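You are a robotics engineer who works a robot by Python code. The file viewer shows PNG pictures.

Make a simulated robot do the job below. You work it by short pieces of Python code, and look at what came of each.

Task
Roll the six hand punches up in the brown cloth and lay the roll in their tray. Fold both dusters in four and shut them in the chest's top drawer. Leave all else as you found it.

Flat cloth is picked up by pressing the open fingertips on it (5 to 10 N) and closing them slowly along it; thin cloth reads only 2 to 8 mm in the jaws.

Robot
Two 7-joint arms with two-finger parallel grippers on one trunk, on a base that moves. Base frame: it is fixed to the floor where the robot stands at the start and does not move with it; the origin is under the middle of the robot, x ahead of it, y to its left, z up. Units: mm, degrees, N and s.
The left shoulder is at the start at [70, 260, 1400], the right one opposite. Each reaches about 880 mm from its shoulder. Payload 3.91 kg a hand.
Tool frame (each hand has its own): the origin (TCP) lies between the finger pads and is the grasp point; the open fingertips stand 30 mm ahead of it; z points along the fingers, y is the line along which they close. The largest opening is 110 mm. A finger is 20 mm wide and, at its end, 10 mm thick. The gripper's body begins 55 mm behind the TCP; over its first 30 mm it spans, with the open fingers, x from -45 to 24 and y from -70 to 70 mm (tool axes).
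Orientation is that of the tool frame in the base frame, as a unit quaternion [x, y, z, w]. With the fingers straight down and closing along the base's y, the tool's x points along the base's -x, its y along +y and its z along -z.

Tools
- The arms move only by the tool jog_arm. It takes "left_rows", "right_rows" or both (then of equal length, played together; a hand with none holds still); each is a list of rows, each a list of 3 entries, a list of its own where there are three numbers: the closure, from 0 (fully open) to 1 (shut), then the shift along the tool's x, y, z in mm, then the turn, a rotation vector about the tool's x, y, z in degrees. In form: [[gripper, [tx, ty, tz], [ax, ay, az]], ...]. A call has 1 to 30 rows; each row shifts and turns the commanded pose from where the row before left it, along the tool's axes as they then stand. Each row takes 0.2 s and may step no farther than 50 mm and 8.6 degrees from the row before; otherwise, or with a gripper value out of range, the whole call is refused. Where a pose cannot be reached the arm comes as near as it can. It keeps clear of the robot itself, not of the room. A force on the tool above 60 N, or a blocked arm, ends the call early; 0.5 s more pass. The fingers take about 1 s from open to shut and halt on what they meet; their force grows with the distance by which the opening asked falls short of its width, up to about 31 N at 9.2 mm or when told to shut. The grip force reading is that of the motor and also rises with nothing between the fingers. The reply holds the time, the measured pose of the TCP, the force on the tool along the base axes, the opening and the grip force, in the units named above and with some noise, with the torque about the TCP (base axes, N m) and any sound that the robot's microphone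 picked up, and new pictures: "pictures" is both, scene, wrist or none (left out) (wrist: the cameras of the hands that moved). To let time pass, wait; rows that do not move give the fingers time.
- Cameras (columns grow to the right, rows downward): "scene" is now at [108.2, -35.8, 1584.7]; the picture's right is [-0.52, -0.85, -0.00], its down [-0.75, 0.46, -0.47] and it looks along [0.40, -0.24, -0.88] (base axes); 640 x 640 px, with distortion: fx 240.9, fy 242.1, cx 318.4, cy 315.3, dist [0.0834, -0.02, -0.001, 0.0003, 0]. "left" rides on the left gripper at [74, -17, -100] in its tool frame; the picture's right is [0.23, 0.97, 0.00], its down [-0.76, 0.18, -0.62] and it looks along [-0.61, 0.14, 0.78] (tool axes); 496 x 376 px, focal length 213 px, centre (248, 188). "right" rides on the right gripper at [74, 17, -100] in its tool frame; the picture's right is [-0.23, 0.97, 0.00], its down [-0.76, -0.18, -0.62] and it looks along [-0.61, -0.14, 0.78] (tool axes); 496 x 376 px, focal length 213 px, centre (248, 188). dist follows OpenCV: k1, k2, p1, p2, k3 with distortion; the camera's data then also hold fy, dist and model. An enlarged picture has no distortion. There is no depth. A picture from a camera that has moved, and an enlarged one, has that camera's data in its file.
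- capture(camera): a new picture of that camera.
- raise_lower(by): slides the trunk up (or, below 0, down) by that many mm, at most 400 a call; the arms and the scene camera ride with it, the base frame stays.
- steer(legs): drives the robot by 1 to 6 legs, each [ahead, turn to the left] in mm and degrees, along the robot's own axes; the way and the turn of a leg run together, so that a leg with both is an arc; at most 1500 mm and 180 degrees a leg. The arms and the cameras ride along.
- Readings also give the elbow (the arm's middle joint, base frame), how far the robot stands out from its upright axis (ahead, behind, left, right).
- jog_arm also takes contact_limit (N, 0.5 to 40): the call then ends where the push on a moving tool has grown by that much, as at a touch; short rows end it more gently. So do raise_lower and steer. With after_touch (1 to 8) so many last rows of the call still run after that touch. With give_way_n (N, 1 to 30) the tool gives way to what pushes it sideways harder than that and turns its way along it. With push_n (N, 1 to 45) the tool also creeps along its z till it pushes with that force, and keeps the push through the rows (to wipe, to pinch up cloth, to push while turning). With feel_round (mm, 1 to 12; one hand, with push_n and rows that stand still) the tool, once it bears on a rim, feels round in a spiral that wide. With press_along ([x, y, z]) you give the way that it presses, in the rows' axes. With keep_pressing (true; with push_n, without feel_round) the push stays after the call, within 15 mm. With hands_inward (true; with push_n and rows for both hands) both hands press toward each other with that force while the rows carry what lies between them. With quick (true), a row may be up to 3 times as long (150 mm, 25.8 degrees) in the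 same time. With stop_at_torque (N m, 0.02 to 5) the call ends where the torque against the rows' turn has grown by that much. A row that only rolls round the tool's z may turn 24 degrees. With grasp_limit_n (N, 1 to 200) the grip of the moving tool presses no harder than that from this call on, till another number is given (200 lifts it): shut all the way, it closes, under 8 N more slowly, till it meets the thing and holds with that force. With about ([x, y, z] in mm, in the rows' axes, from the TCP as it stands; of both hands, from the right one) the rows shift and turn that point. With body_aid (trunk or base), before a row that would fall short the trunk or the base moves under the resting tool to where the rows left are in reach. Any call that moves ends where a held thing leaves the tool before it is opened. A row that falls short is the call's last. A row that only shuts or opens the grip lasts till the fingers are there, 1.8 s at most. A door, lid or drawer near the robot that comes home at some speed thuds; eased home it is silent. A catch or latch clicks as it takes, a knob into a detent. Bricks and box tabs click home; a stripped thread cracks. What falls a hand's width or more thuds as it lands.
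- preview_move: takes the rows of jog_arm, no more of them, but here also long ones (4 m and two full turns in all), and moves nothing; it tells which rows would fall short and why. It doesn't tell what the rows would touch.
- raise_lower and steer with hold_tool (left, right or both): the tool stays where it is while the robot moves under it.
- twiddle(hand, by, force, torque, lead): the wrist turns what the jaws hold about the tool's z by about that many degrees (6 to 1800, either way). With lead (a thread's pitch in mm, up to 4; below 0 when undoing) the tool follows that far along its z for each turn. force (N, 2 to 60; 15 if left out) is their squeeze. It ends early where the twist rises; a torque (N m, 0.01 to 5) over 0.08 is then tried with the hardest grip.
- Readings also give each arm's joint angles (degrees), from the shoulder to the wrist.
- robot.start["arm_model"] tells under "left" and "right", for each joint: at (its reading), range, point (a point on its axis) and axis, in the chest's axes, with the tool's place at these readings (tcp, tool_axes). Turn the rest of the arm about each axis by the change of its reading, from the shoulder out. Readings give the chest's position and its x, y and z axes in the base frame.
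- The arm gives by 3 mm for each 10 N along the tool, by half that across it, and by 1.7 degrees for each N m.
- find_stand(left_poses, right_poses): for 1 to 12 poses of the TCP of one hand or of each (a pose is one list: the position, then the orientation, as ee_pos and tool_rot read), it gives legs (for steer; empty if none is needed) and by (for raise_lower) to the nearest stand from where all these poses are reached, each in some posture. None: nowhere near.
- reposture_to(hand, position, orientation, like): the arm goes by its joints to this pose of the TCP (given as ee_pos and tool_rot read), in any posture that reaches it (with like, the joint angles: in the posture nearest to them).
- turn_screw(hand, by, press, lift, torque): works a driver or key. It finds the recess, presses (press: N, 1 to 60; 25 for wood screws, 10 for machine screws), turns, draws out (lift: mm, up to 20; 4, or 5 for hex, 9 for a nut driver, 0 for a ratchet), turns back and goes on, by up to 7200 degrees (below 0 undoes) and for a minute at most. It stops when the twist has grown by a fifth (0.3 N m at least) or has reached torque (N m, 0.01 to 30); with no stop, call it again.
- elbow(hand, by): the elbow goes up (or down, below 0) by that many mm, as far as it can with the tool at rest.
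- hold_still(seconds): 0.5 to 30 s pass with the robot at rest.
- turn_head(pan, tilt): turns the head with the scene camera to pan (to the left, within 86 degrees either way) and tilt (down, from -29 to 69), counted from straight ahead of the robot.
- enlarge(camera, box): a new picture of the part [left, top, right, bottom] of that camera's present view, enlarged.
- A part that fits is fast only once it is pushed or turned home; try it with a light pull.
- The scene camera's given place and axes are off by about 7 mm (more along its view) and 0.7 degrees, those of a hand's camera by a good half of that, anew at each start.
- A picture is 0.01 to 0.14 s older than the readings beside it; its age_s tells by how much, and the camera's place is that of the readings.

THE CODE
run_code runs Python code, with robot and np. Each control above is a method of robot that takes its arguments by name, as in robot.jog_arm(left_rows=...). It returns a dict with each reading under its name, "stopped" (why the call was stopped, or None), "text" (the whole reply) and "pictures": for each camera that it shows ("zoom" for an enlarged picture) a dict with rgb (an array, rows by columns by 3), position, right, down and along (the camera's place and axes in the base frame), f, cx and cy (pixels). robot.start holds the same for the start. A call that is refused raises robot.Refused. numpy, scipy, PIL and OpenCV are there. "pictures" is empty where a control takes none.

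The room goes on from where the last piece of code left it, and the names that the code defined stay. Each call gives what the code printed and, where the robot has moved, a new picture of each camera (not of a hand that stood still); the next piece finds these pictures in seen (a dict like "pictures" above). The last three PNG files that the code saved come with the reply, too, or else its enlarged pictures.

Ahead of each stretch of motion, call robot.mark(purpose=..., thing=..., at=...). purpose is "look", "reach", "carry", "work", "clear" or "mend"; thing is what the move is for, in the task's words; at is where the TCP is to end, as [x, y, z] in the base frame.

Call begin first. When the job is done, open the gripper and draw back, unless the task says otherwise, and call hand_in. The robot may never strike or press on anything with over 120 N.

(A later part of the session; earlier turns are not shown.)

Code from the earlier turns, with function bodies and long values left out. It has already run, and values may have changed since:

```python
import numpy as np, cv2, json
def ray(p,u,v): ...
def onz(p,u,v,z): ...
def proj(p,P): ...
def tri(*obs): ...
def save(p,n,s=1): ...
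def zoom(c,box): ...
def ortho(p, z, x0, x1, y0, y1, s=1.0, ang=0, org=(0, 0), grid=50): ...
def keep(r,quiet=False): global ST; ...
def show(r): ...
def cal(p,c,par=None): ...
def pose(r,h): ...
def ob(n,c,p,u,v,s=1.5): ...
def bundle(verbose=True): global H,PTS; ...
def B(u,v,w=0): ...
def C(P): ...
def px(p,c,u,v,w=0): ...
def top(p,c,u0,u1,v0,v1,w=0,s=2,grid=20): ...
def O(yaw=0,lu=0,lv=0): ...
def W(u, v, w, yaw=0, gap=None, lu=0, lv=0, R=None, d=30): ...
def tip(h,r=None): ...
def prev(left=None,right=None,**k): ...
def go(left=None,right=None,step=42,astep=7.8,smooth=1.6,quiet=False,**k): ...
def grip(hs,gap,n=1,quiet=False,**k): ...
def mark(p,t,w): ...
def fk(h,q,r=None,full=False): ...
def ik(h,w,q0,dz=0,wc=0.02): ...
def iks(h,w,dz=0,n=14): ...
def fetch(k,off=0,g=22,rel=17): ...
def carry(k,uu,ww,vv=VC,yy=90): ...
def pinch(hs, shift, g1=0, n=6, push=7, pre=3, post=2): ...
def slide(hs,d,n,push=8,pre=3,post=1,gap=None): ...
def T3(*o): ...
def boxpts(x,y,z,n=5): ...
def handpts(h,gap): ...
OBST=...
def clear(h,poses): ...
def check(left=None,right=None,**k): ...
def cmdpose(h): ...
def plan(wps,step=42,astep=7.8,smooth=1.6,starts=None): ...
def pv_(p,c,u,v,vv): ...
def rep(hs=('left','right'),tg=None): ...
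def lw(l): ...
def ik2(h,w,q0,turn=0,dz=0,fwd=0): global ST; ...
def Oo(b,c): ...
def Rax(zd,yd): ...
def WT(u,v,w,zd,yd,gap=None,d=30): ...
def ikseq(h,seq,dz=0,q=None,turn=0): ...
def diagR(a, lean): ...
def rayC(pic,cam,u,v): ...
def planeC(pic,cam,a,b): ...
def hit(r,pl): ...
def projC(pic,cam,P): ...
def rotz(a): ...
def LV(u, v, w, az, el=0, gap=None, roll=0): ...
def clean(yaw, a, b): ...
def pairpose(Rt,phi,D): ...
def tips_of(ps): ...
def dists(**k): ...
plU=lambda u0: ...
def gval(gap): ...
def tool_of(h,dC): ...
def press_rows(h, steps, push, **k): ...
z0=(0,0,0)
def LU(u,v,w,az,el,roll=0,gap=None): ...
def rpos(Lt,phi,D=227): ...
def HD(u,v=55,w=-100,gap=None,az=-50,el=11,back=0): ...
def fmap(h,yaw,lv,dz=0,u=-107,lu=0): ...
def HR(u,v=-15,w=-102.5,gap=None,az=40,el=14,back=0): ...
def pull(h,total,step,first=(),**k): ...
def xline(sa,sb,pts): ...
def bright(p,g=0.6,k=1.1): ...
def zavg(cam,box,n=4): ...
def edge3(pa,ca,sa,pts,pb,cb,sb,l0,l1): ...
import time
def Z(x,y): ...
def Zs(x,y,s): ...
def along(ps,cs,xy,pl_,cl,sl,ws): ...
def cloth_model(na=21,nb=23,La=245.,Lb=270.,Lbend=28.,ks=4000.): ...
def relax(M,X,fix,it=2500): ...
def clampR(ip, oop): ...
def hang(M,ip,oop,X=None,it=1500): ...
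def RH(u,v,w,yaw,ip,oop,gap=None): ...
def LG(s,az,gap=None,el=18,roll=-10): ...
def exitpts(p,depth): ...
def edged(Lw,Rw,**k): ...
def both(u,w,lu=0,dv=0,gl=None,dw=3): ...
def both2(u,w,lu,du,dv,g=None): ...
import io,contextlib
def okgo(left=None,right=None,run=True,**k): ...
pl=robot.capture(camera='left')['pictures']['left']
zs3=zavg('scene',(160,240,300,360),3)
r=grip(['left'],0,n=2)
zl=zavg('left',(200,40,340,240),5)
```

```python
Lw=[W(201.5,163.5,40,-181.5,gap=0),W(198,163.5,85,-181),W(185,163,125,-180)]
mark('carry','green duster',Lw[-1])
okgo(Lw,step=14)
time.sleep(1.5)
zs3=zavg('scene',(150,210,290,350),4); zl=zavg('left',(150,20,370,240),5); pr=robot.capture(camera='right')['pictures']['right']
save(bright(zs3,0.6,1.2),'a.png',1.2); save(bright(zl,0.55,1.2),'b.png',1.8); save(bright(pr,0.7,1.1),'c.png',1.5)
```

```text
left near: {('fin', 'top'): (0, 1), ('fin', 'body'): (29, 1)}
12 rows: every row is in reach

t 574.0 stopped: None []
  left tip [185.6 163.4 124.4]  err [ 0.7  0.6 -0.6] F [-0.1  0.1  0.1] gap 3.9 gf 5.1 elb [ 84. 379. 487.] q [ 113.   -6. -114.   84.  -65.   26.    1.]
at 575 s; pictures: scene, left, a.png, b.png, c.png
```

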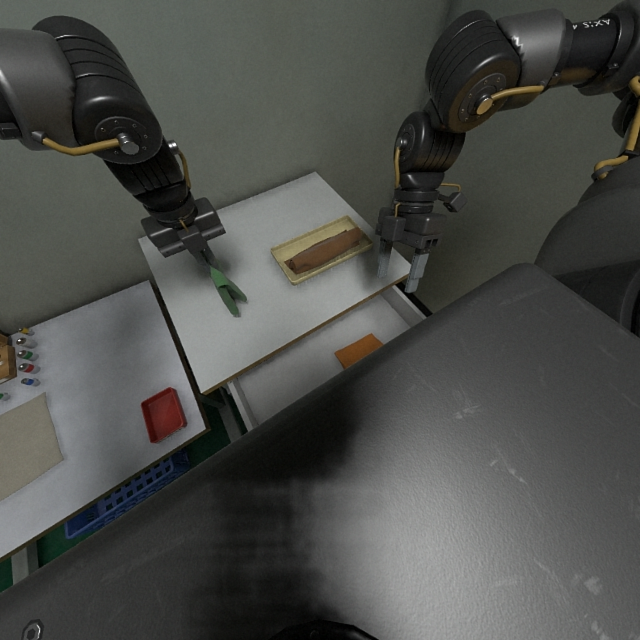

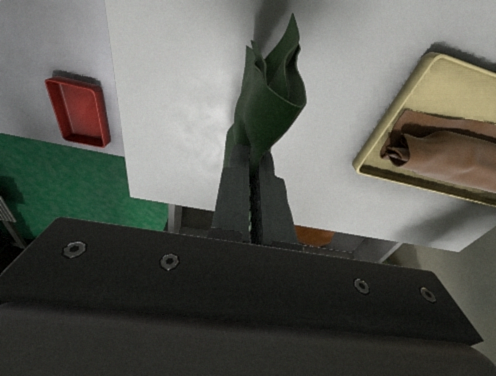

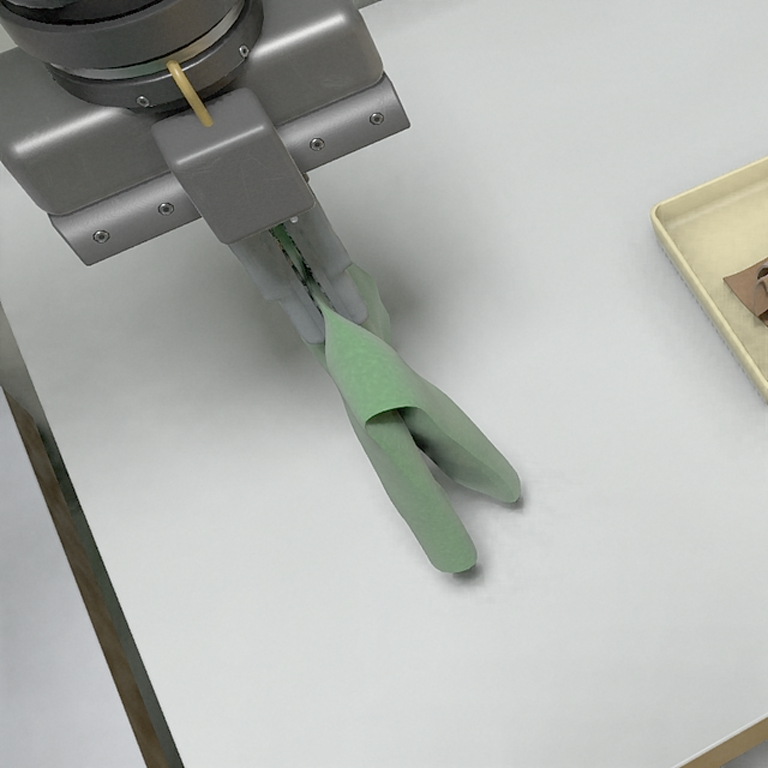

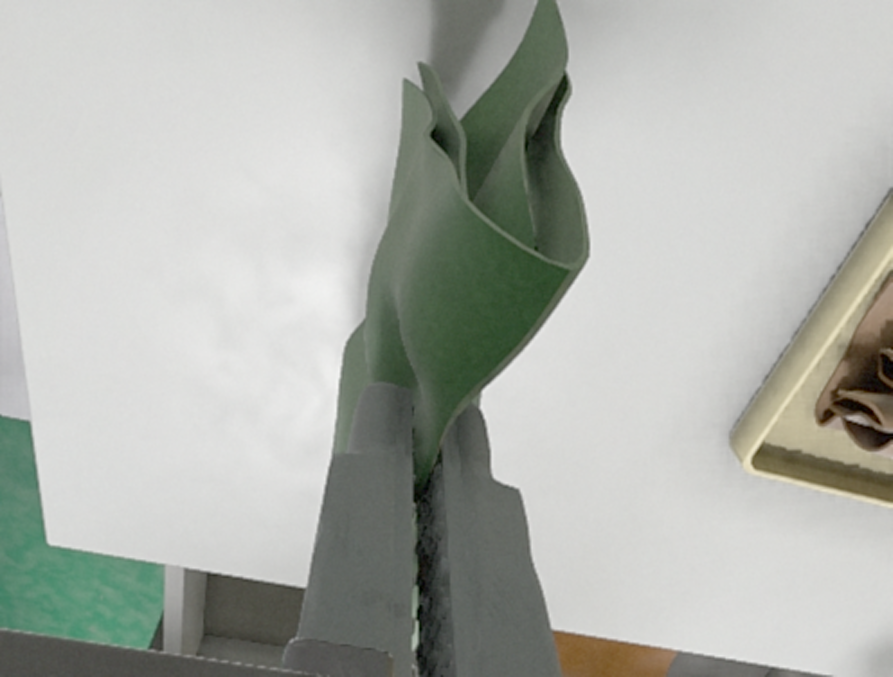

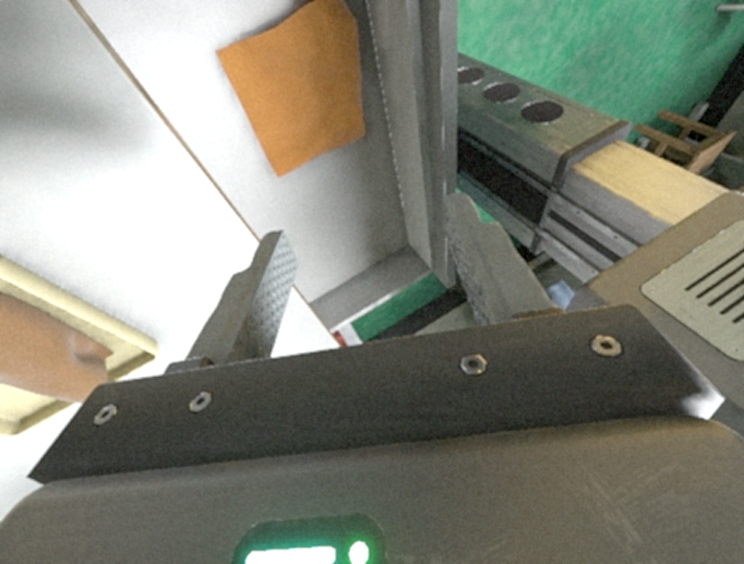

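```python
Lw=[W(60,130,130,-180,lv=-3),W(-60,72,122,-180,lv=-7),W(-106,30,65,-180,lv=-9),W(-111,16,10,-180,lv=-10),W(-111,14,-26,-180,lv=-10)]
L2=[W(-111,20,-40,-180,lv=-12),W(-112,48,-60,-180,lv=-16),W(-113,82,-88,-180,lv=-25),W(-114,105,-110,-180,lv=-32),W(-114,114,-120,-180,lv=-34)]
okgo(Lw+L2,step=20,run=False)
```

```text
left near: {('cam', 'top'): (18, 29), ('fin', 'dfloor'): (10, 32), ('body', 'dL'): (13, 32)}
32 rows: left hand would fall short: row 18, 19, 20, 22 (row 18: joint 2 at its end (1 is at the shoulder); short by 21.0 mm and 1.0 degrees; another posture of the arm reaches the last pose; with body_aid the robot looks for a place from which the rows are in reach)

NOT RUN
at 575 s; pictures: scene
```

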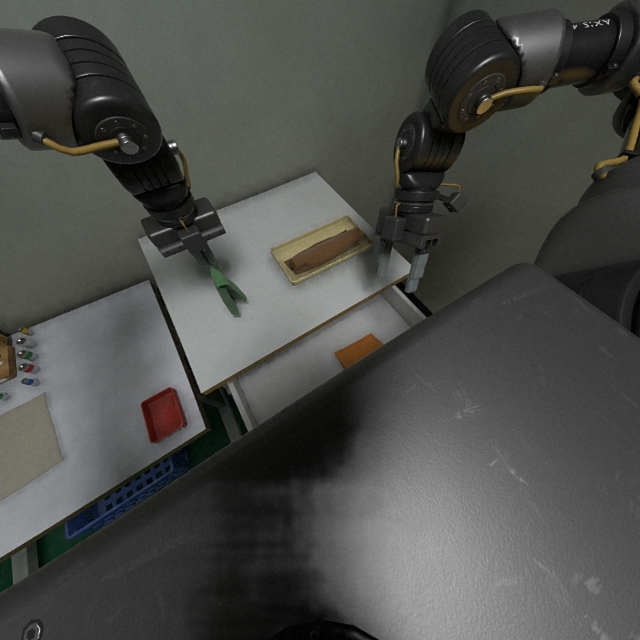

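```python
def pv(L,**k):
    s=io.StringIO()
    with contextlib.redirect_stdout(s): prev(L,None,**k)
    return s.getvalue().strip()
for v in (15,30,45,60):
    for lv in (-10,-16,-22,-28):
        L=[W(60,140,130,-180,lv=lv*.4),W(-60,v+60,122,-180,lv=lv*.8),W(-106,v+22,65,-180,lv=lv),W(-111,v+4,10,-180,lv=lv),W(-111,v,-36,-180,lv=lv)]
        print(v,lv,pv(L,step=30)[:150])
```

```text
15 -10 17 rows: left hand would fall short: row 13, 14, 15 (row 13: joint 2, 5 at its end (1 is at the shoulder); short by 29.0 mm and 0.0 degrees; the last 
15 -16 17 rows: left hand would fall short: row 15 (row 15: joint 2, 5 at its end (1 is at the shoulder); short by 29.0 mm and 0.0 degrees; another posture o
15 -22 17 rows: every row is in reach
15 -28 17 rows: every row is in reach
30 -10 17 rows: left hand would fall short: row 13, 14 (row 13: joint 2, 5 at its end (1 is at the shoulder); short by 11.0 mm and 0.0 degrees; the last pose
30 -16 17 rows: every row is in reach
30 -22 17 rows: every row is in reach
30 -28 17 rows: every row is in reach
45 -10 17 rows: left hand would fall short: row 14 (row 14: joint 2, 5 at its end (1 is at the shoulder); short by 10.0 mm and 0.0 degrees; the last pose is 
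45 -16 17 rows: every row is in reach
45 -22 17 rows: every row is in reach
45 -28 17 rows: every row is in reach
60 -10 17 rows: every row is in reach
60 -16 17 rows: every row is in reach
60 -22 17 rows: every row is in reach
60 -28 17 rows: every row is in reach
at 575 s; pictures: scene
```

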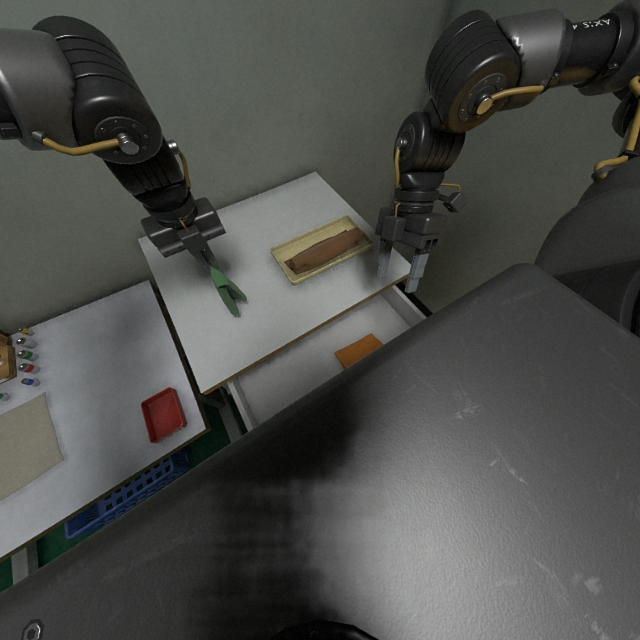

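```python
Lw=[W(60,142,130,-180,lv=-7),W(-60,92,122,-180,lv=-14),W(-106,54,65,-180,lv=-17),W(-111,35,10,-180,lv=-17),W(-111,30,-28,-180,lv=-17)]
L2=[W(-111,36,-42,-180,lv=-17),W(-112,60,-62,-180,lv=-19),W(-113,88,-88,-180,lv=-26),W(-114,107,-110,-180,lv=-32),W(-114,115,-120,-180,lv=-33)]
okgo(Lw+L2,step=26,run=False)
mark('carry','green duster',L2[-1])
okgo(Lw,step=26)
time.sleep(1.5)
zl=zavg('left',(130,10,380,240),5); zr=zavg('right',(140,50,340,230),5); zs3=zavg('scene',(220,310,380,430),4)
save(bright(zs3,0.6,1.2),'a.png',1.2); save(bright(zl,0.5,1.25),'b.png',1.8); save(bright(zr,0.6,1.1),'c.png',1.8)
```

```text
left near: {('cam', 'top'): (18, 21), ('fin', 'dfloor'): (11, 24), ('body', 'dL'): (15, 24)}
24 rows: every row is in reach

  left near: {}
19 rows: every row is in reach

t 578.9 stopped: None []
  left tip [-110.9   30.   -28.7]  err [ 0.2  0.  -0.7] F [-0.2  0.6 -0.1] gap 3.9 gf 5.7 elb [ 65. 267. 294.] q [  82.  -23. -105.  113.  -70.  -24.   44.]
at 580 s; pictures: scene, left, a.png, b.png, c.png
```

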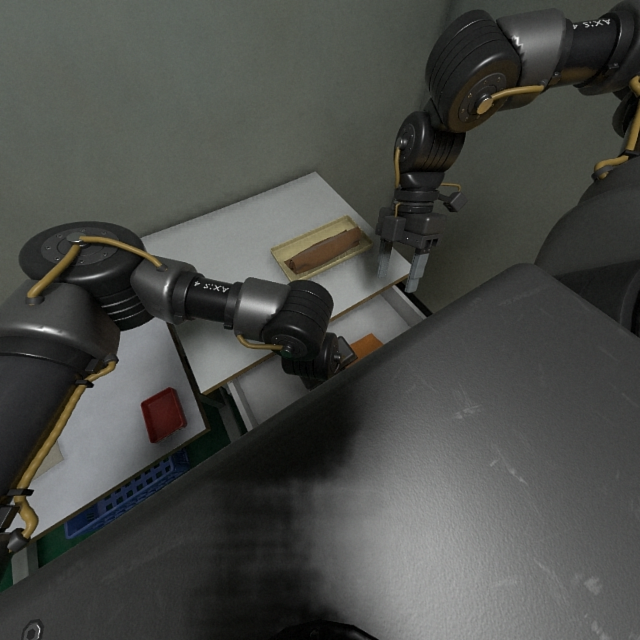

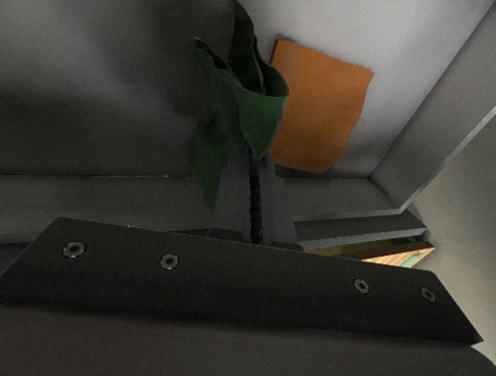

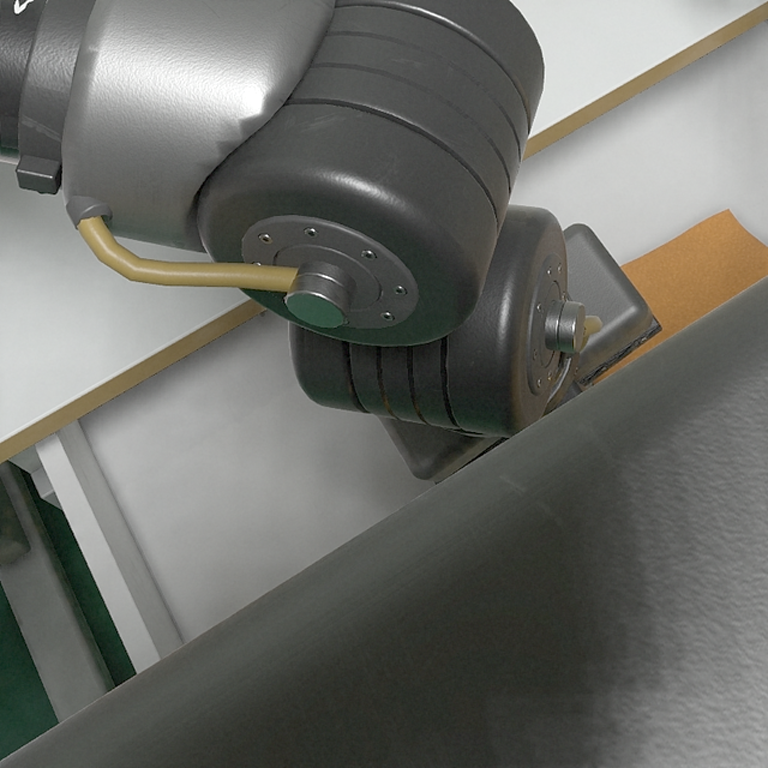

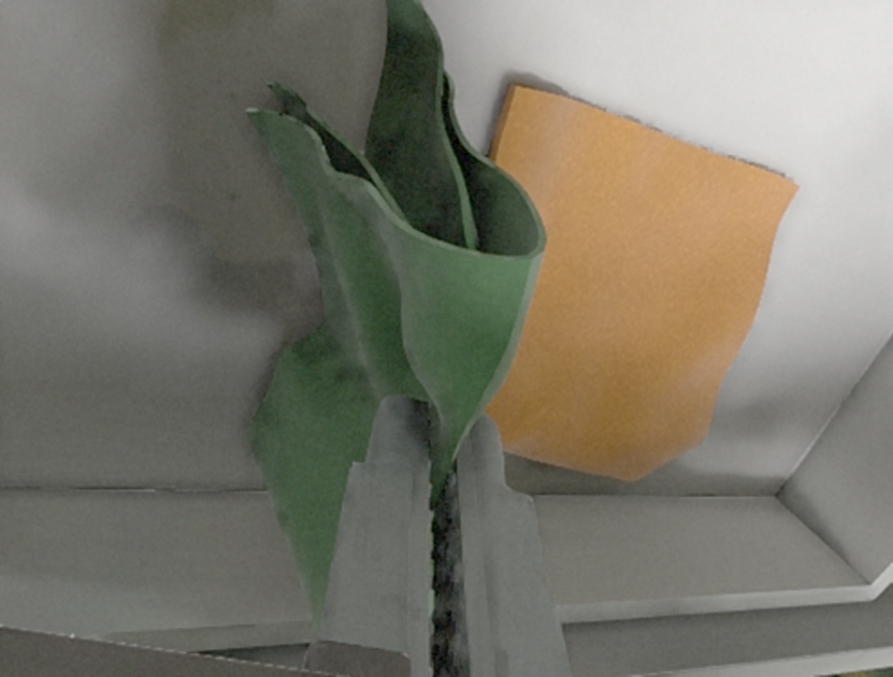

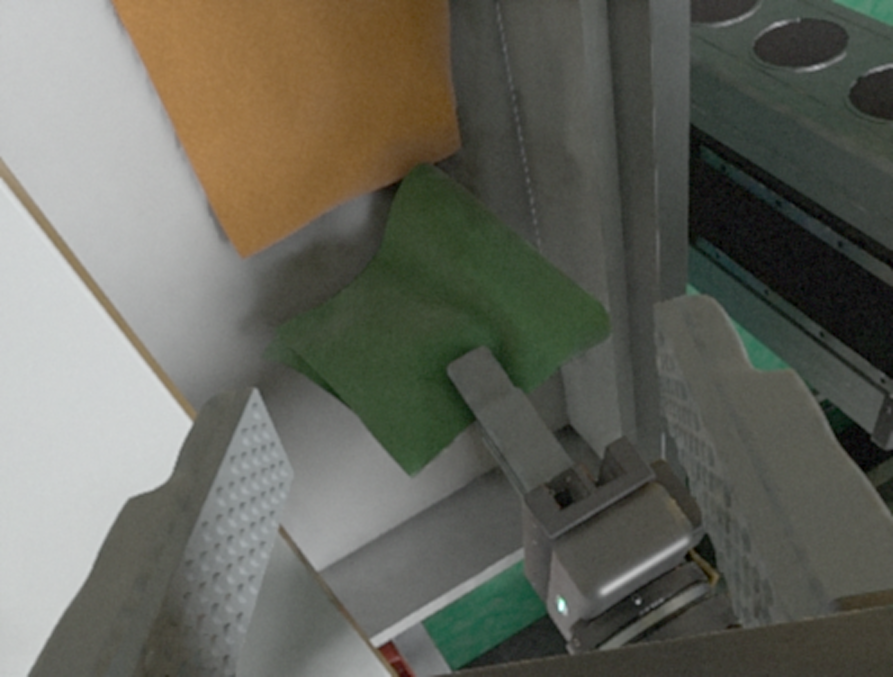

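```python
print('ridge N',T3(('right',zr,*Zs(413,477,1.8)),('left',zl,*Zs(535,257,1.8))))
print('ridge S',T3(('right',zr,*Zs(605,335,1.8)),('left',zl,*Zs(316,635,1.8))))
print('bottom N east inner',T3(('right',zr,*Zs(268,352,1.8)),('left',zl,*Zs(395,-15,1.8))))
print('bottom N east outer',T3(('right',zr,*Zs(275,340,1.8)),('left',zl,*Zs(446,70,1.8))))
print('bottom S',T3(('right',zr,*Zs(412,170,1.8)),('left',zl,*Zs(300,340,1.8))))
def epi(pa,ca,xy,pb,cb,sb,ws):
    o,d=rayC(pa,ca,*xy)
    for w in ws:
        P=o+d*((w-o[2])/d[2]); print('   ',P.round(),((np.array(projC(pb,cb,P))+.5)*sb-.5).round())
print('west flap N corner (left 247,110)'); epi(zl,'left',Zs(247,110,1.8),zr,'right',1.8,(-95,-105,-115,-125))
print('S corner (right 420,165)'); epi(zr,'right',Zs(420,165,1.8),zl,'left',1.8,(-105,-115,-125,-135))
print('west flap S (left 252,440)'); epi(zl,'left',Zs(252,440,1.8),zr,'right',1.8,(-70,-85,-100,-115,-125))
print('west flap S (left 290,345)'); epi(zl,'left',Zs(290,345,1.8),zr,'right',1.8,(-100,-115,-125,-135))
```

```text
ridge N (array([-59.4,  39.3,   5.1]), [0.8, 0.8])
ridge S (array([-176.3,   51. ,  -23.7]), [2.9, 2.9])
bottom N east inner (array([ -32.8,   34.4, -112.8]), [1.1, 1.1])
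bottom N east outer (array([ -42.4,   21. , -100.9]), [4.6, 4.6])
bottom S (array([-161. ,   32.5, -191. ]), [2.3, 2.3])
west flap N corner (left 247,110)
    [-65.  69. -95.] [[359. 386.]]
    [ -66.   69. -105.] [[353. 373.]]
    [ -67.   68. -115.] [[348. 361.]]
    [ -69.   67. -125.] [[343. 348.]]
S corner (right 420,165)
    [-138.  -23. -105.] [[491. 392.]]
    [-141.  -17. -115.] [[465. 385.]]
    [-144.  -11. -125.] [[440. 378.]]
    [-147.   -4. -135.] [[416. 372.]]
west flap S (left 252,440)
    [-141.   66.  -70.] [[498. 339.]]
    [-150.   64.  -85.] [[499. 313.]]
    [-160.   62. -100.] [[500. 287.]]
    [-170.   60. -115.] [[501. 263.]]
    [-176.   59. -125.] [[501. 248.]]
west flap S (left 290,345)
    [-125.   53. -100.] [[441. 305.]]
    [-132.   50. -115.] [[438. 282.]]
    [-136.   48. -125.] [[437. 266.]]
    [-141.   47. -135.] [[435. 251.]]
at 580 s; pictures: none, as the robot has not moved
```

```python
for v,lv in ((60,-8),(70,-4),(70,0),(80,0),(90,0),(90,4),(100,4)):
    L=[W(-111,v,-18,-180,lv=lv),W(-111,v+30,-42,-180,lv=lv),W(-112,v+65,-70,-180,lv=lv-2),W(-114,v+100,-108,-180,lv=-7),W(-114,v+110,-121,-180,lv=-8)]
    s=io.StringIO()
    with contextlib.redirect_stdout(s): check(left=L,step=14,astep=3)
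    print(v,lv,s.getvalue()[:260])
```

```text
60 -8   left near: {('cam', 'top'): (19, 16), ('fin', 'dfloor'): (14, 16), ('body', 'dL'): (13, 16)}
16 rows: every row is in reach

70 -4   left near: {('cam', 'top'): (19, 15), ('fin', 'dfloor'): (14, 17), ('body', 'dL'): (12, 17)}
17 rows: left hand would fall short: row 4 (row 4: joint 2, 5 at its end (1 is at the shoulder); short by 7.0 mm and 3.0 degrees; another posture of the arm reaches 
70 0   left near: {('cam', 'top'): (19, 17), ('fin', 'dfloor'): (14, 19), ('body', 'dL'): (12, 19)}
19 rows: every row is in reach

80 0   left near: {('cam', 'top'): (19, 19), ('fin', 'dfloor'): (14, 19), ('body', 'dL'): (12, 19)}
19 rows: left hand would fall short: row 4, 5, 6 (row 4: joint 2, 5 at its end (1 is at the shoulder); short by 7.0 mm and 3.0 degrees; another posture of the arm re
90 0   left near: {('cam', 'top'): (19, 17), ('fin', 'dfloor'): (14, 19), ('body', 'dL'): (15, 19), ('fin', 'dL'): (28, 19)}
19 rows: left hand would fall short: row 4, 5, 7 (row 4: joint 2, 5 at its end (1 is at the shoulder); short by 5.0 mm and 2.0 degrees; anot
90 4   left near: {('cam', 'top'): (19, 18), ('fin', 'dfloor'): (14, 20), ('body', 'dL'): (15, 20), ('fin', 'dL'): (28, 20)}
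20 rows: left hand would fall short: row 4, 5, 6, 7 (row 4: joint 2, 5 at its end (1 is at the shoulder); short by 6.0 mm and 3.0 degrees; a
100 4   left near: {('cam', 'top'): (19, 20), ('fin', 'dfloor'): (14, 20), ('body', 'dL'): (16, 20), ('fin', 'dL'): (18, 20)}
20 rows: left hand would fall short: row 4, 5, 6, 7 (row 4: joint 2, 5 at its end (1 is at the shoulder); short by 6.0 mm and 2.0 degrees; a
at 580 s; pictures: scene
```

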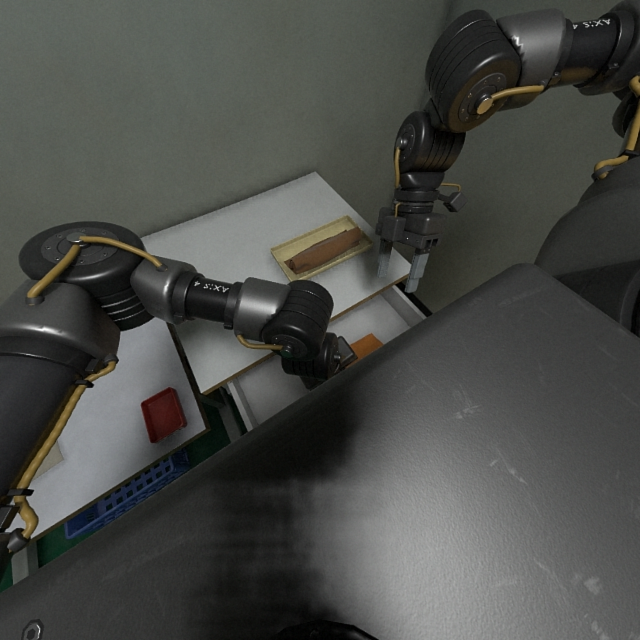

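```python
for lu,u in ((-5,-120),(-8,-126)):
  for v,lv in ((60,-3),(70,0),(80,0),(80,3)):
    L=[W(u,v,-18,-180,lv=lv,lu=lu),W(u,v+30,-42,-180,lv=lv,lu=lu),W(u,v+65,-70,-180,lv=lv-2,lu=lu*.8),W(u,v+100,-108,-180,lv=-7,lu=lu*.6),W(u,v+110,-121,-180,lv=-8,lu=lu*.5)]
    s=io.StringIO()
    with contextlib.redirect_stdout(s): check(left=L,step=14,astep=3)
    print(lu,v,lv,s.getvalue()[:260])
```

```text
-5 60 -3   left near: {('cam', 'top'): (19, 15), ('fin', 'dfloor'): (13, 18), ('body', 'dL'): (12, 18)}
18 rows: left hand would fall short: row 5 (row 5: joint 2, 5 at its end (1 is at the shoulder); short by 5.0 mm and 3.0 degrees; another posture of the arm reaches 
-5 70 0   left near: {('cam', 'top'): (19, 16), ('fin', 'dfloor'): (13, 19), ('body', 'dL'): (11, 19)}
19 rows: left hand would fall short: row 5 (row 5: joint 2, 5 at its end (1 is at the shoulder); short by 5.0 mm and 3.0 degrees; another posture of the arm reaches 
-5 80 0   left near: {('cam', 'top'): (19, 16), ('fin', 'dfloor'): (13, 19), ('body', 'dL'): (11, 19)}
19 rows: left hand would fall short: row 5 (row 5: joint 2, 5 at its end (1 is at the shoulder); short by 4.0 mm and 2.0 degrees; another posture of the arm reaches 
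-5 80 3   left near: {('cam', 'top'): (19, 17), ('fin', 'dfloor'): (13, 20), ('body', 'dL'): (11, 20)}
20 rows: every row is in reach

-8 60 -3   left near: {('cam', 'top'): (22, 15), ('fin', 'dfloor'): (13, 18), ('body', 'dL'): (11, 18)}
18 rows: every row is in reach

-8 70 0   left near: {('cam', 'top'): (22, 16), ('fin', 'dfloor'): (13, 19), ('body', 'dL'): (11, 19)}
19 rows: left hand would fall short: row 6 (row 6: joint 2, 5 at its end (1 is at the shoulder); short by 5.0 mm and 3.0 degrees; another posture of the arm reaches 
-8 80 0   left near: {('cam', 'top'): (22, 16), ('fin', 'dfloor'): (13, 19), ('body', 'dL'): (11, 19)}
19 rows: every row is in reach

-8 80 3   left near: {('cam', 'top'): (22, 17), ('fin', 'dfloor'): (13, 20), ('body', 'dL'): (11, 20)}
20 rows: left hand would fall short: row 5, 7 (row 5: joint 2, 5 at its end (1 is at the shoulder); short by 3.0 mm and 2.0 degrees; another posture of the arm reach
at 580 s; pictures: scene
```

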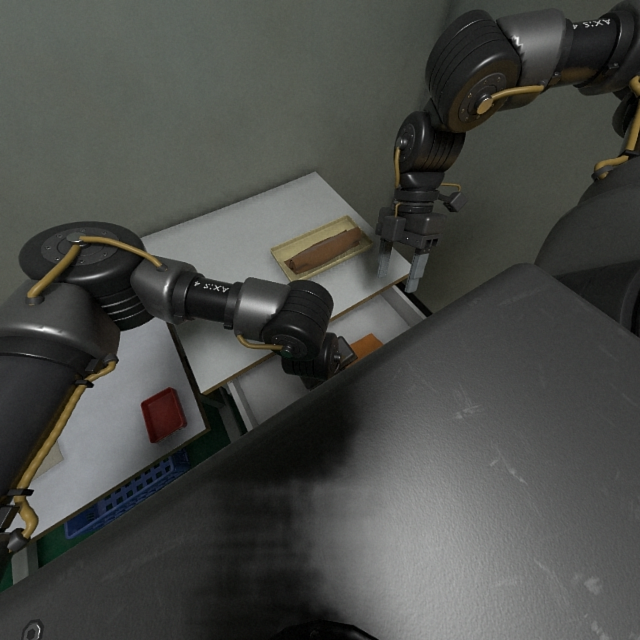

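```python
am=robot.start['arm_model']['left']
print(np.array(am['range']).T)
q=np.array(ST['left_joint angles'])
for w_ in [W(-111,30,-28,-180,lv=-17),W(-111,60,-18,-180,lv=-8),W(-111,75,-18,-180,lv=-2),W(-111,105,-42,-180,lv=-2),W(-112,140,-70,-180,lv=-4),W(-114,175,-108,-180,lv=-7),W(-114,185,-121,-180,lv=-8)]:
    q,e,mg=ik('left',w_,q); print(q.round(),round(e,1),round(mg,1),C(fk('left',q,full=True)[2][3]).round())
```

```text
[[ -66.  -23. -147.    2.  -84. -115. -172.]
 [ 170.  147.  147.  144.   84.  115.  172.]]
[  80.  -23. -104.  113.  -72.  -25.   43.] 0.0 0.0 [ 65. 270. 284.]
[ 78. -23. -98. 113. -84. -17.  46.] 4.9 0.0 [ 63. 269. 276.]
[ 80. -23. -99. 113. -84. -12.  46.] 11.9 0.0 [ 65. 269. 286.]
[  79.  -23. -104.  116.  -84.  -15.   50.] 0.8 0.0 [ 64. 270. 278.]
[  84.  -21. -116.  122.  -69.  -20.   51.] 0.0 1.7 [ 74. 282. 301.]
[  77.  -14. -121.  124.  -68.  -31.   46.] 0.0 8.9 [ 82. 327. 251.]
[  74.  -11. -122.  124.  -68.  -35.   43.] 0.0 11.9 [ 83. 346. 233.]
at 580 s; pictures: none, as the robot has not moved
```

```python
q0=np.array(ST['left_joint angles'])
for dz in (-80,0,80,150):
  for lu,u in ((0,-111),(-8,-126)):
    q=q0.copy(); out=[]
    for w_ in [W(u,70,-18,-180,lv=-1,lu=lu),W(u,100,-42,-180,lv=-1,lu=lu),W(u,135,-70,-180,lv=-3,lu=lu),W(u,180,-121,-180,lv=-8,lu=lu)]:
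        q,e,mg=ik('left',w_,q,dz=dz); out.append((round(e,1),round(mg,1)))
    print(dz,lu,out,q.round())
```

```text
-80 0 [(np.float64(16.9), np.float64(0.0)), (np.float64(6.2), np.float64(0.0)), (np.float64(0.0), np.float64(0.0)), (np.float64(0.0), np.float64(6.8))] [  90.  -16. -117.  134.  -66.  -25.   56.]
-80 -8 [(np.float64(7.0), np.float64(0.0)), (np.float64(0.0), np.float64(0.0)), (np.float64(0.0), np.float64(4.0)), (np.float64(0.0), np.float64(11.5))] [  87.  -11. -114.  133.  -62.  -19.   48.]
0 0 [(np.float64(15.7), np.float64(0.0)), (np.float64(4.2), np.float64(0.0)), (np.float64(0.0), np.float64(0.7)), (np.float64(0.0), np.float64(11.8))] [  74.  -11. -122.  123.  -68.  -34.   42.]
0 -8 [(np.float64(5.4), np.float64(0.0)), (np.float64(0.0), np.float64(0.0)), (np.float64(0.0), np.float64(5.0)), (np.float64(0.0), np.float64(16.6))] [  72.   -6. -118.  122.  -64.  -27.   34.]
80 0 [(np.float64(8.6), np.float64(0.0)), (np.float64(0.0), np.float64(0.0)), (np.float64(0.0), np.float64(4.9)), (np.float64(0.0), np.float64(17.3))] [  58.   -3. -119.  110.  -67.  -42.   20.]
80 -8 [(np.float64(0.1), np.float64(0.0)), (np.float64(0.0), np.float64(1.5)), (np.float64(0.0), np.float64(8.4)), (np.float64(0.0), np.float64(19.9))] [  57.   -0. -116.  108.  -64.  -34.   15.]
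150 0 [(np.float64(0.0), np.float64(0.0)), (np.float64(0.0), np.float64(2.5)), (np.float64(0.0), np.float64(10.6)), (np.float64(0.0), np.float64(20.6))] [  39.    6. -103.   95.  -63.  -51.  -10.]
150 -8 [(np.float64(0.0), np.float64(0.1)), (np.float64(0.0), np.float64(4.8)), (np.float64(0.0), np.float64(12.6)), (np.float64(0.0), np.float64(21.8))] [  43.    5. -106.   94.  -62.  -40.   -8.]
at 580 s; pictures: none, as the robot has not moved
```

```python
Lw=[W(-120,55,-19,-180,lv=-11,lu=-6),W(-126,80,-20,-180,lv=-2,lu=-8)]
L2=[W(-125,112,-42,-180,lv=-2,lu=-8),W(-123,147,-70,-180,lv=-3,lu=-7),W(-120,180,-108,-180,lv=-7,lu=-5),W(-119,190,-121,-180,lv=-8,lu=-4)]
okgo(Lw+L2,step=14,astep=3,run=False)
okgo(Lw,step=14,astep=3)
time.sleep(2)
zl=zavg('left',(130,0,380,240),5); zr=zavg('right',(140,70,340,230),5)
save(bright(zl,0.5,1.25),'b.png',1.8); save(bright(zr,0.6,1.1),'c.png',1.8)
```

```text
left near: {('cam', 'top'): (15, 18), ('fin', 'dfloor'): (13, 19), ('body', 'dL'): (11, 19)}
19 rows: every row is in reach

  left near: {}
8 rows: every row is in reach

t 581.7 stopped: None []
  left tip [-126.2   79.9  -19.4]  err [-0.2 -0.1  0.6] F [-0.4  0.6 -0.1] gap 3.9 gf 5.1 elb [ 66. 266. 300.] q [  83.  -24. -101.  111.  -78.   -5.   45.]
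at 582 s; pictures: scene, left, b.png, c.png
```

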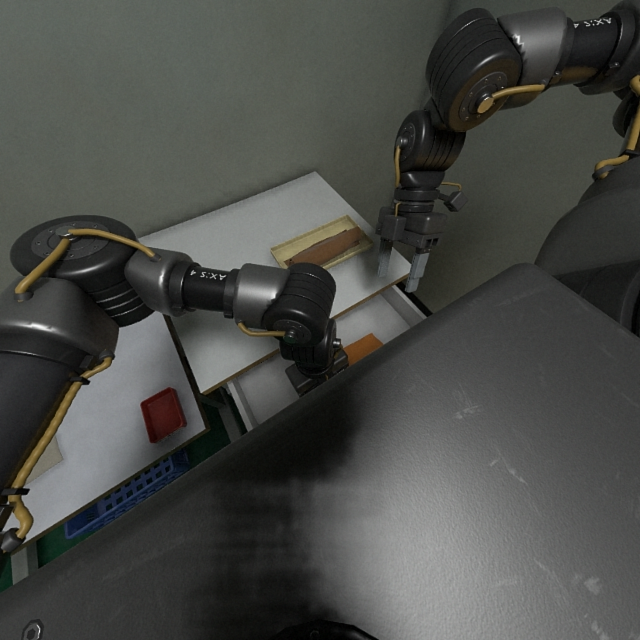

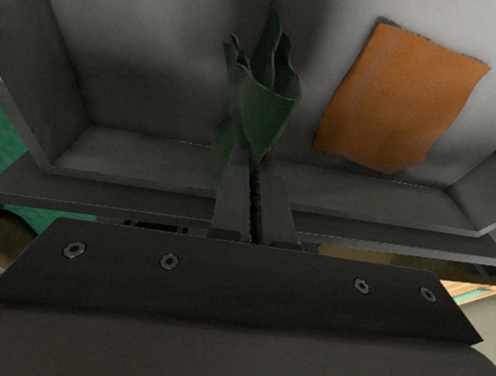

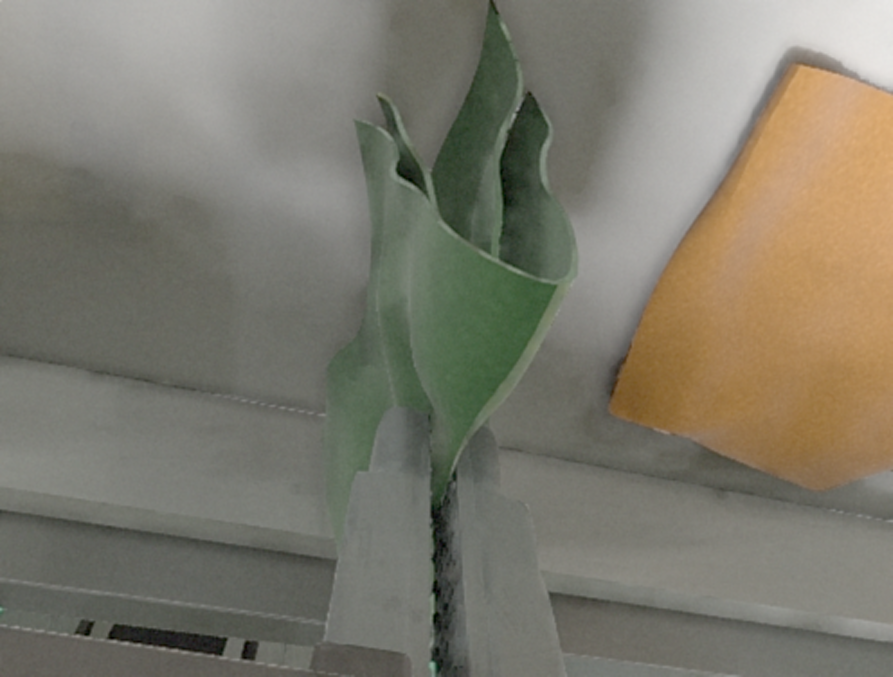

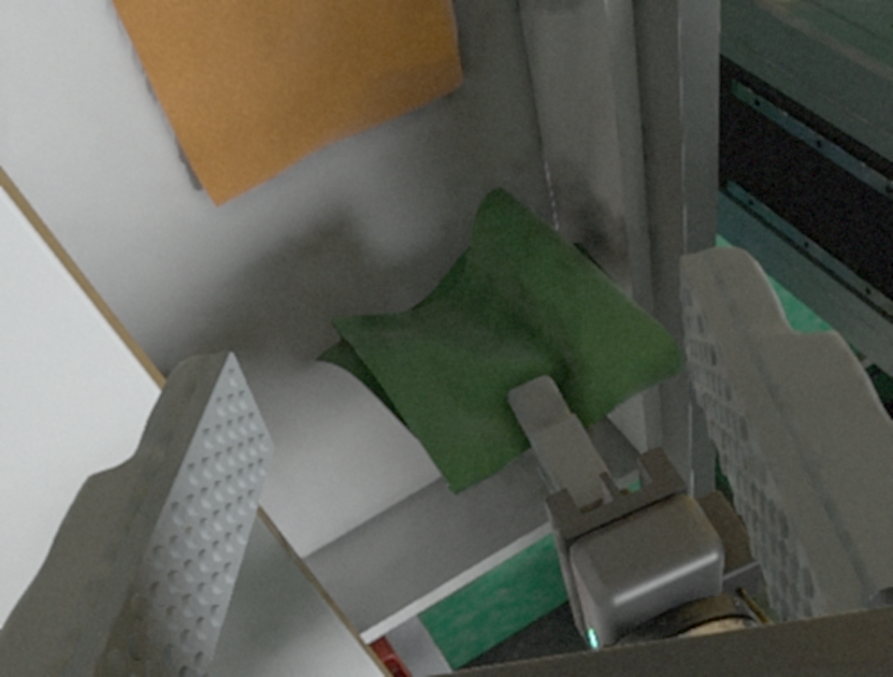

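```python
print('ridge N',T3(('right',zr,*Zs(456,493,1.8)),('left',zl,*Zs(565,283,1.8))))
print('bottom N east inner',T3(('right',zr,*Zs(315,359,1.8)),('left',zl,*Zs(493,0,1.8))))
print('bottom N east outer',T3(('right',zr,*Zs(332,322,1.8)),('left',zl,*Zs(528,91,1.8))))
print('west flap N corner'); epi(zl,'left',Zs(355,120,1.8),zr,'right',1.8,(-95,-105,-115))
print('S corner (right 497,188)'); epi(zr,'right',Zs(497,188,1.8),zl,'left',1.8,(-105,-115,-125))
print('west flap S (left 330,365)'); epi(zl,'left',Zs(330,365,1.8),zr,'right',1.8,(-100,-110,-120,-130))
print('west flap mid (left 362,320)'); epi(zl,'left',Zs(362,320,1.8),zr,'right',1.8,(-100,-110,-120))
print('west flap (left 328,480)'); epi(zl,'left',Zs(328,480,1.8),zr,'right',1.8,(-50,-70,-90))
print('ridge S'); epi(zr,'right',Zs(680,365,1.8),zl,'left',1.8,(-20,-10,0))
```

```text
ridge N (array([-69.8,  74.8,   9. ]), [1.0, 1.0])
bottom N east inner (array([ -50.8,   81.7, -113.5]), [1.8, 1.8])
bottom N east outer (array([ -67.1,   66.2, -113.5]), [1.8, 1.8])
west flap N corner
    [-83. 112. -95.] [[404. 386.]]
    [ -85.  112. -105.] [[400. 373.]]
    [ -87.  113. -115.] [[396. 361.]]
S corner (right 497,188)
    [-163.   36. -105.] [[520. 403.]]
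    [-167.   44. -115.] [[495. 393.]]
    [-171.   52. -125.] [[472. 383.]]
west flap S (left 330,365)
    [-160.  110. -100.] [[524. 307.]]
    [-167.  111. -110.] [[524. 292.]]
    [-173.  111. -120.] [[525. 277.]]
    [-179.  111. -130.] [[526. 263.]]
west flap mid (left 362,320)
    [-141.  102. -100.] [[489. 314.]]
    [-146.  102. -110.] [[489. 299.]]
    [-151.  102. -120.] [[488. 284.]]
west flap (left 328,480)
    [-170.  104.  -50.] [[588. 344.]]
    [-189.  104.  -70.] [[597. 305.]]
    [-207.  105.  -90.] [[605. 268.]]
ridge S
    [-204.  118.  -20.] [[261. 612.]]
    [-197.  104.  -10.] [[303. 632.]]
    [-190.   90.    0.] [[349. 655.]]
at 582 s; pictures: none, as the robot has not moved
```

```python
print({k:v for k,v in OBST.items()} if isinstance(OBST,dict) else OBST)
q0=np.array(ST['left_joint angles'])
for lvm in (0,10,20,30):
    q=q0.copy(); out=[]
    for v,w,f in [(110,20,0),(200,52,.5),(290,48,.9),(320,5,1),(303,-28,1),(265,-38,1),(228,-62,.9),(205,-92,.8),(178,-112,.6),(150,-121,.45)]:
        q,e,mg=ik('left',W(-120,v,w,-180,lv=lvm*f,lu=-5),q); out.append((int(round(e)),int(round(mg))))
    print(lvm,out)
pl=robot.capture(camera='left')['pictures']['left']; zl=zavg('left',(0,60,200,240),5); save(bright(zl,0.5,1.25),'b.png',1.8)
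zs3=zavg('scene',(170,350,290,470),4); save(bright(zs3,0.55,1.2),'a.png',1.2)
```

```text
{'top': ((3, 528), (-309, 309), (-31, -2.5)), 'body': ((30, 528), (-300, 300), (-900, -31)), 'tray': ((128, 280), (-266, 10), (-3, 17)), 'wall': ((535, 600), (-900, 900), (-900, 900)), 'side': ((-80, 500), (350, 900), (-260, -165)), 'dfloor': ((-238, 30), (-270, 270), (-172, -136)), 'dL': ((-238, 30), (255, 270), (-172, -59)), 'dR': ((-238, 30), (-270, -255), (-172, -59)), 'dfront': ((-240, -212), (-295, 295), (-172, -31)), 'dhandle': ((-283, -238), (-100, 100), (-110, -95))}
0 [(0, 0), (0, 4), (26, 0), (27, 0), (8, 0), (0, 2), (0, 10), (0, 9), (0, 7), (0, 5)]
10 [(0, 0), (0, 5), (10, 0), (11, 0), (0, 1), (0, 7), (0, 5), (0, 4), (0, 3), (0, 2)]
20 [(0, 0), (0, 3), (0, 1), (0, 1), (0, 5), (0, 1), (0, 0), (0, 0), (0, 0), (0, 0)]
30 [(0, 0), (0, 0), (0, 1), (0, 1), (0, 0), (4, 0), (11, 0), (12, 0), (7, 0), (6, 0)]
at 582 s; pictures: b.png, a.png
```

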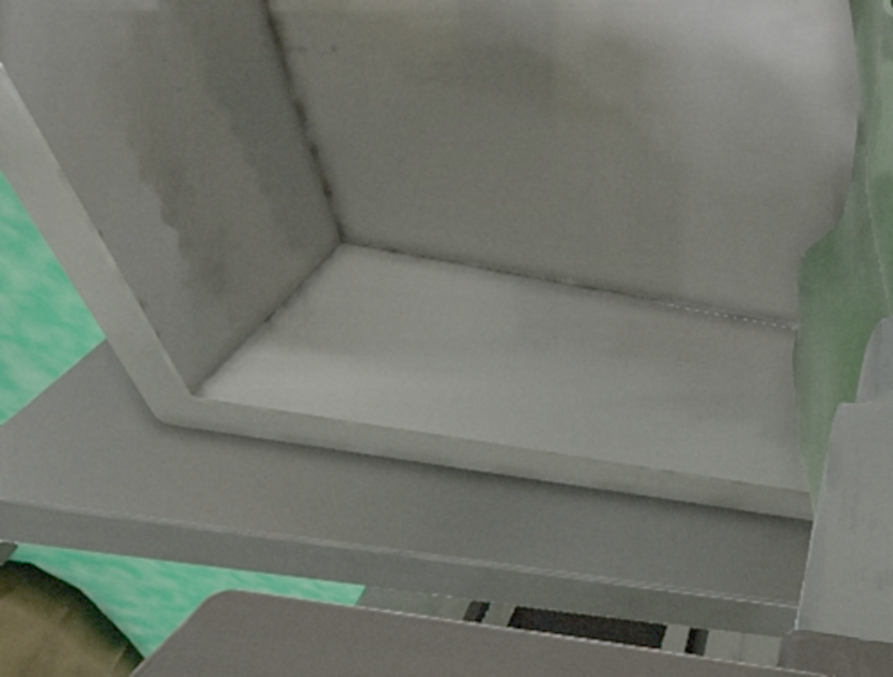

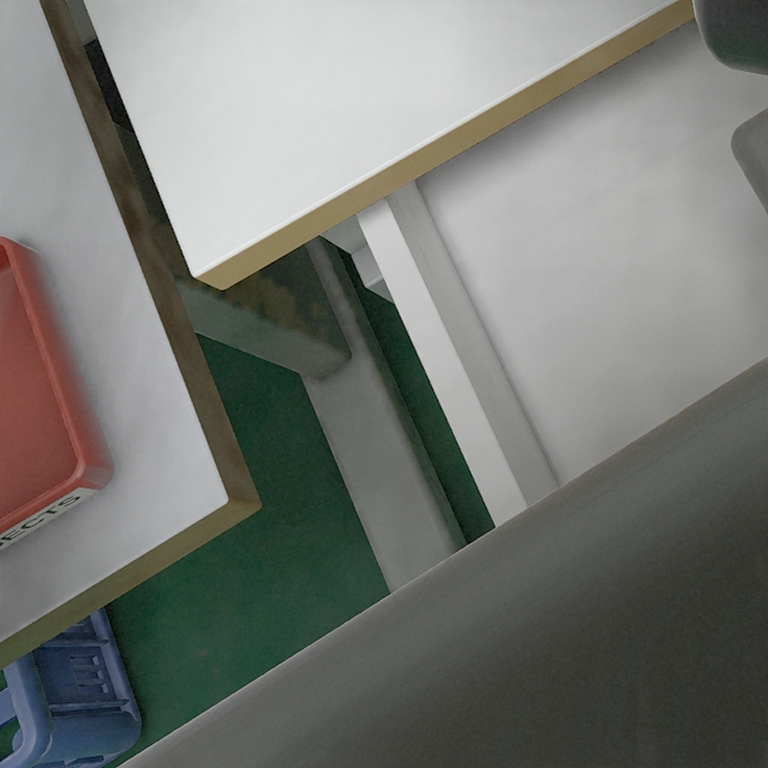

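```python
print('floor corner',px(zl,'left',*Zs(342,243,1.8),-136).round(),'top inner',px(zl,'left',*Zs(192,395,1.8),-59).round(),'top outer',px(zl,'left',*Zs(160,418,1.8),-59).round())
print('scene',[px(zs3,'scene',*Zs(*p,1.2),w).round() for p,w in (((527,507),-59),((494,528),-59),((560,483),-136))])
def D(v,w,lv,u=-121,lu=-5,gap=None): return W(u,v,w,-180,gap,lv=lv,lu=lu)
LA=[D(112,18,-1,-124,-7),D(195,54,8),D(283,50,17),D(316,14,20),D(312,-22,20)]
LB=[D(288,-34,20),D(258,-40,19),D(230,-62,16),D(208,-91,14),D(180,-112,11),D(152,-122,8)]
okgo(LA+LB,step=24,astep=4,run=False)
```

```text
floor corner [-210.  255. -136.] top inner [-206.  252.  -59.] top outer [-217.  264.  -59.]
scene [array([-108.,  256.,  -59.]), array([-108.,  268.,  -59.]), array([ -92.,  255., -136.])]
  left near: {('fin', 'dL'): (12, 17), ('cam', 'top'): (15, 22), ('fin', 'dfloor'): (12, 23)}
23 rows: every row is in reach
at 582 s; pictures: scene
```

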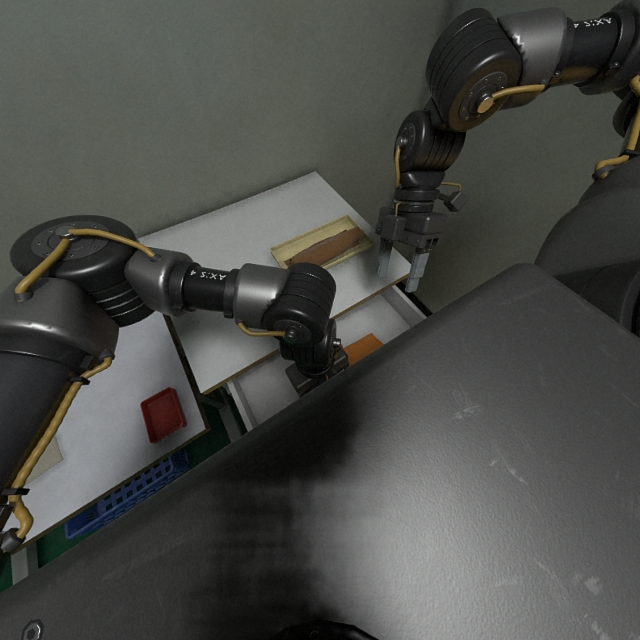

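```python
LB=[D(288,-33,20),D(258,-40,19),D(224,-60,16),D(199,-88,13),D(175,-110,10),D(152,-122,8)]
okgo(LA+LB,step=20,astep=4,run=False)
mark('carry','green duster',LB[-1])
r=okgo(LA,step=26,astep=4)
if r is not None and not r['stopped']:
    r=okgo(LB,step=14,astep=4)
time.sleep(0.8)
zl=zavg('left',(20,20,380,240),5); zr=zavg('right',(180,110,340,240),5); zs3=zavg('scene',(200,350,320,450),4)
save(bright(zs3,0.55,1.2),'a.png',1.1); save(bright(zl,0.5,1.25),'b.png',1.8); save(bright(zr,0.55,1.15),'c.png',1.8)
```

```text
left near: {('fin', 'dL'): (14, 20), ('cam', 'top'): (15, 27), ('fin', 'dfloor'): (12, 27)}
27 rows: every row is in reach

  left near: {}
14 rows: every row is in reach

t 585.1 stopped: None []
  left tip [-121.4  311.9  -22.2]  err [-0.4 -0.2 -0.2] F [-0.2  0.1  0. ] gap 3.9 gf 5.6 elb [ 90. 310. 355.] q [  93.  -17. -120.  139.  -72.   -0.   61.]
  left near: {('fin', 'dL'): (13, 6), ('cam', 'top'): (15, 14), ('fin', 'dfloor'): (12, 15)}
15 rows: every row is in reach

t 588.6 stopped: None []
  left tip [-121.9  152.1 -121.8]  err [-0.8  0.1  0.2] F [-0.2  0.5  0.1] gap 3.9 gf 5.2 elb [ 55. 269. 251.] q [  75.  -24. -120.  107.  -74.  -10.   41.]
at 589 s; pictures: scene, left, a.png, b.png, c.png
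```

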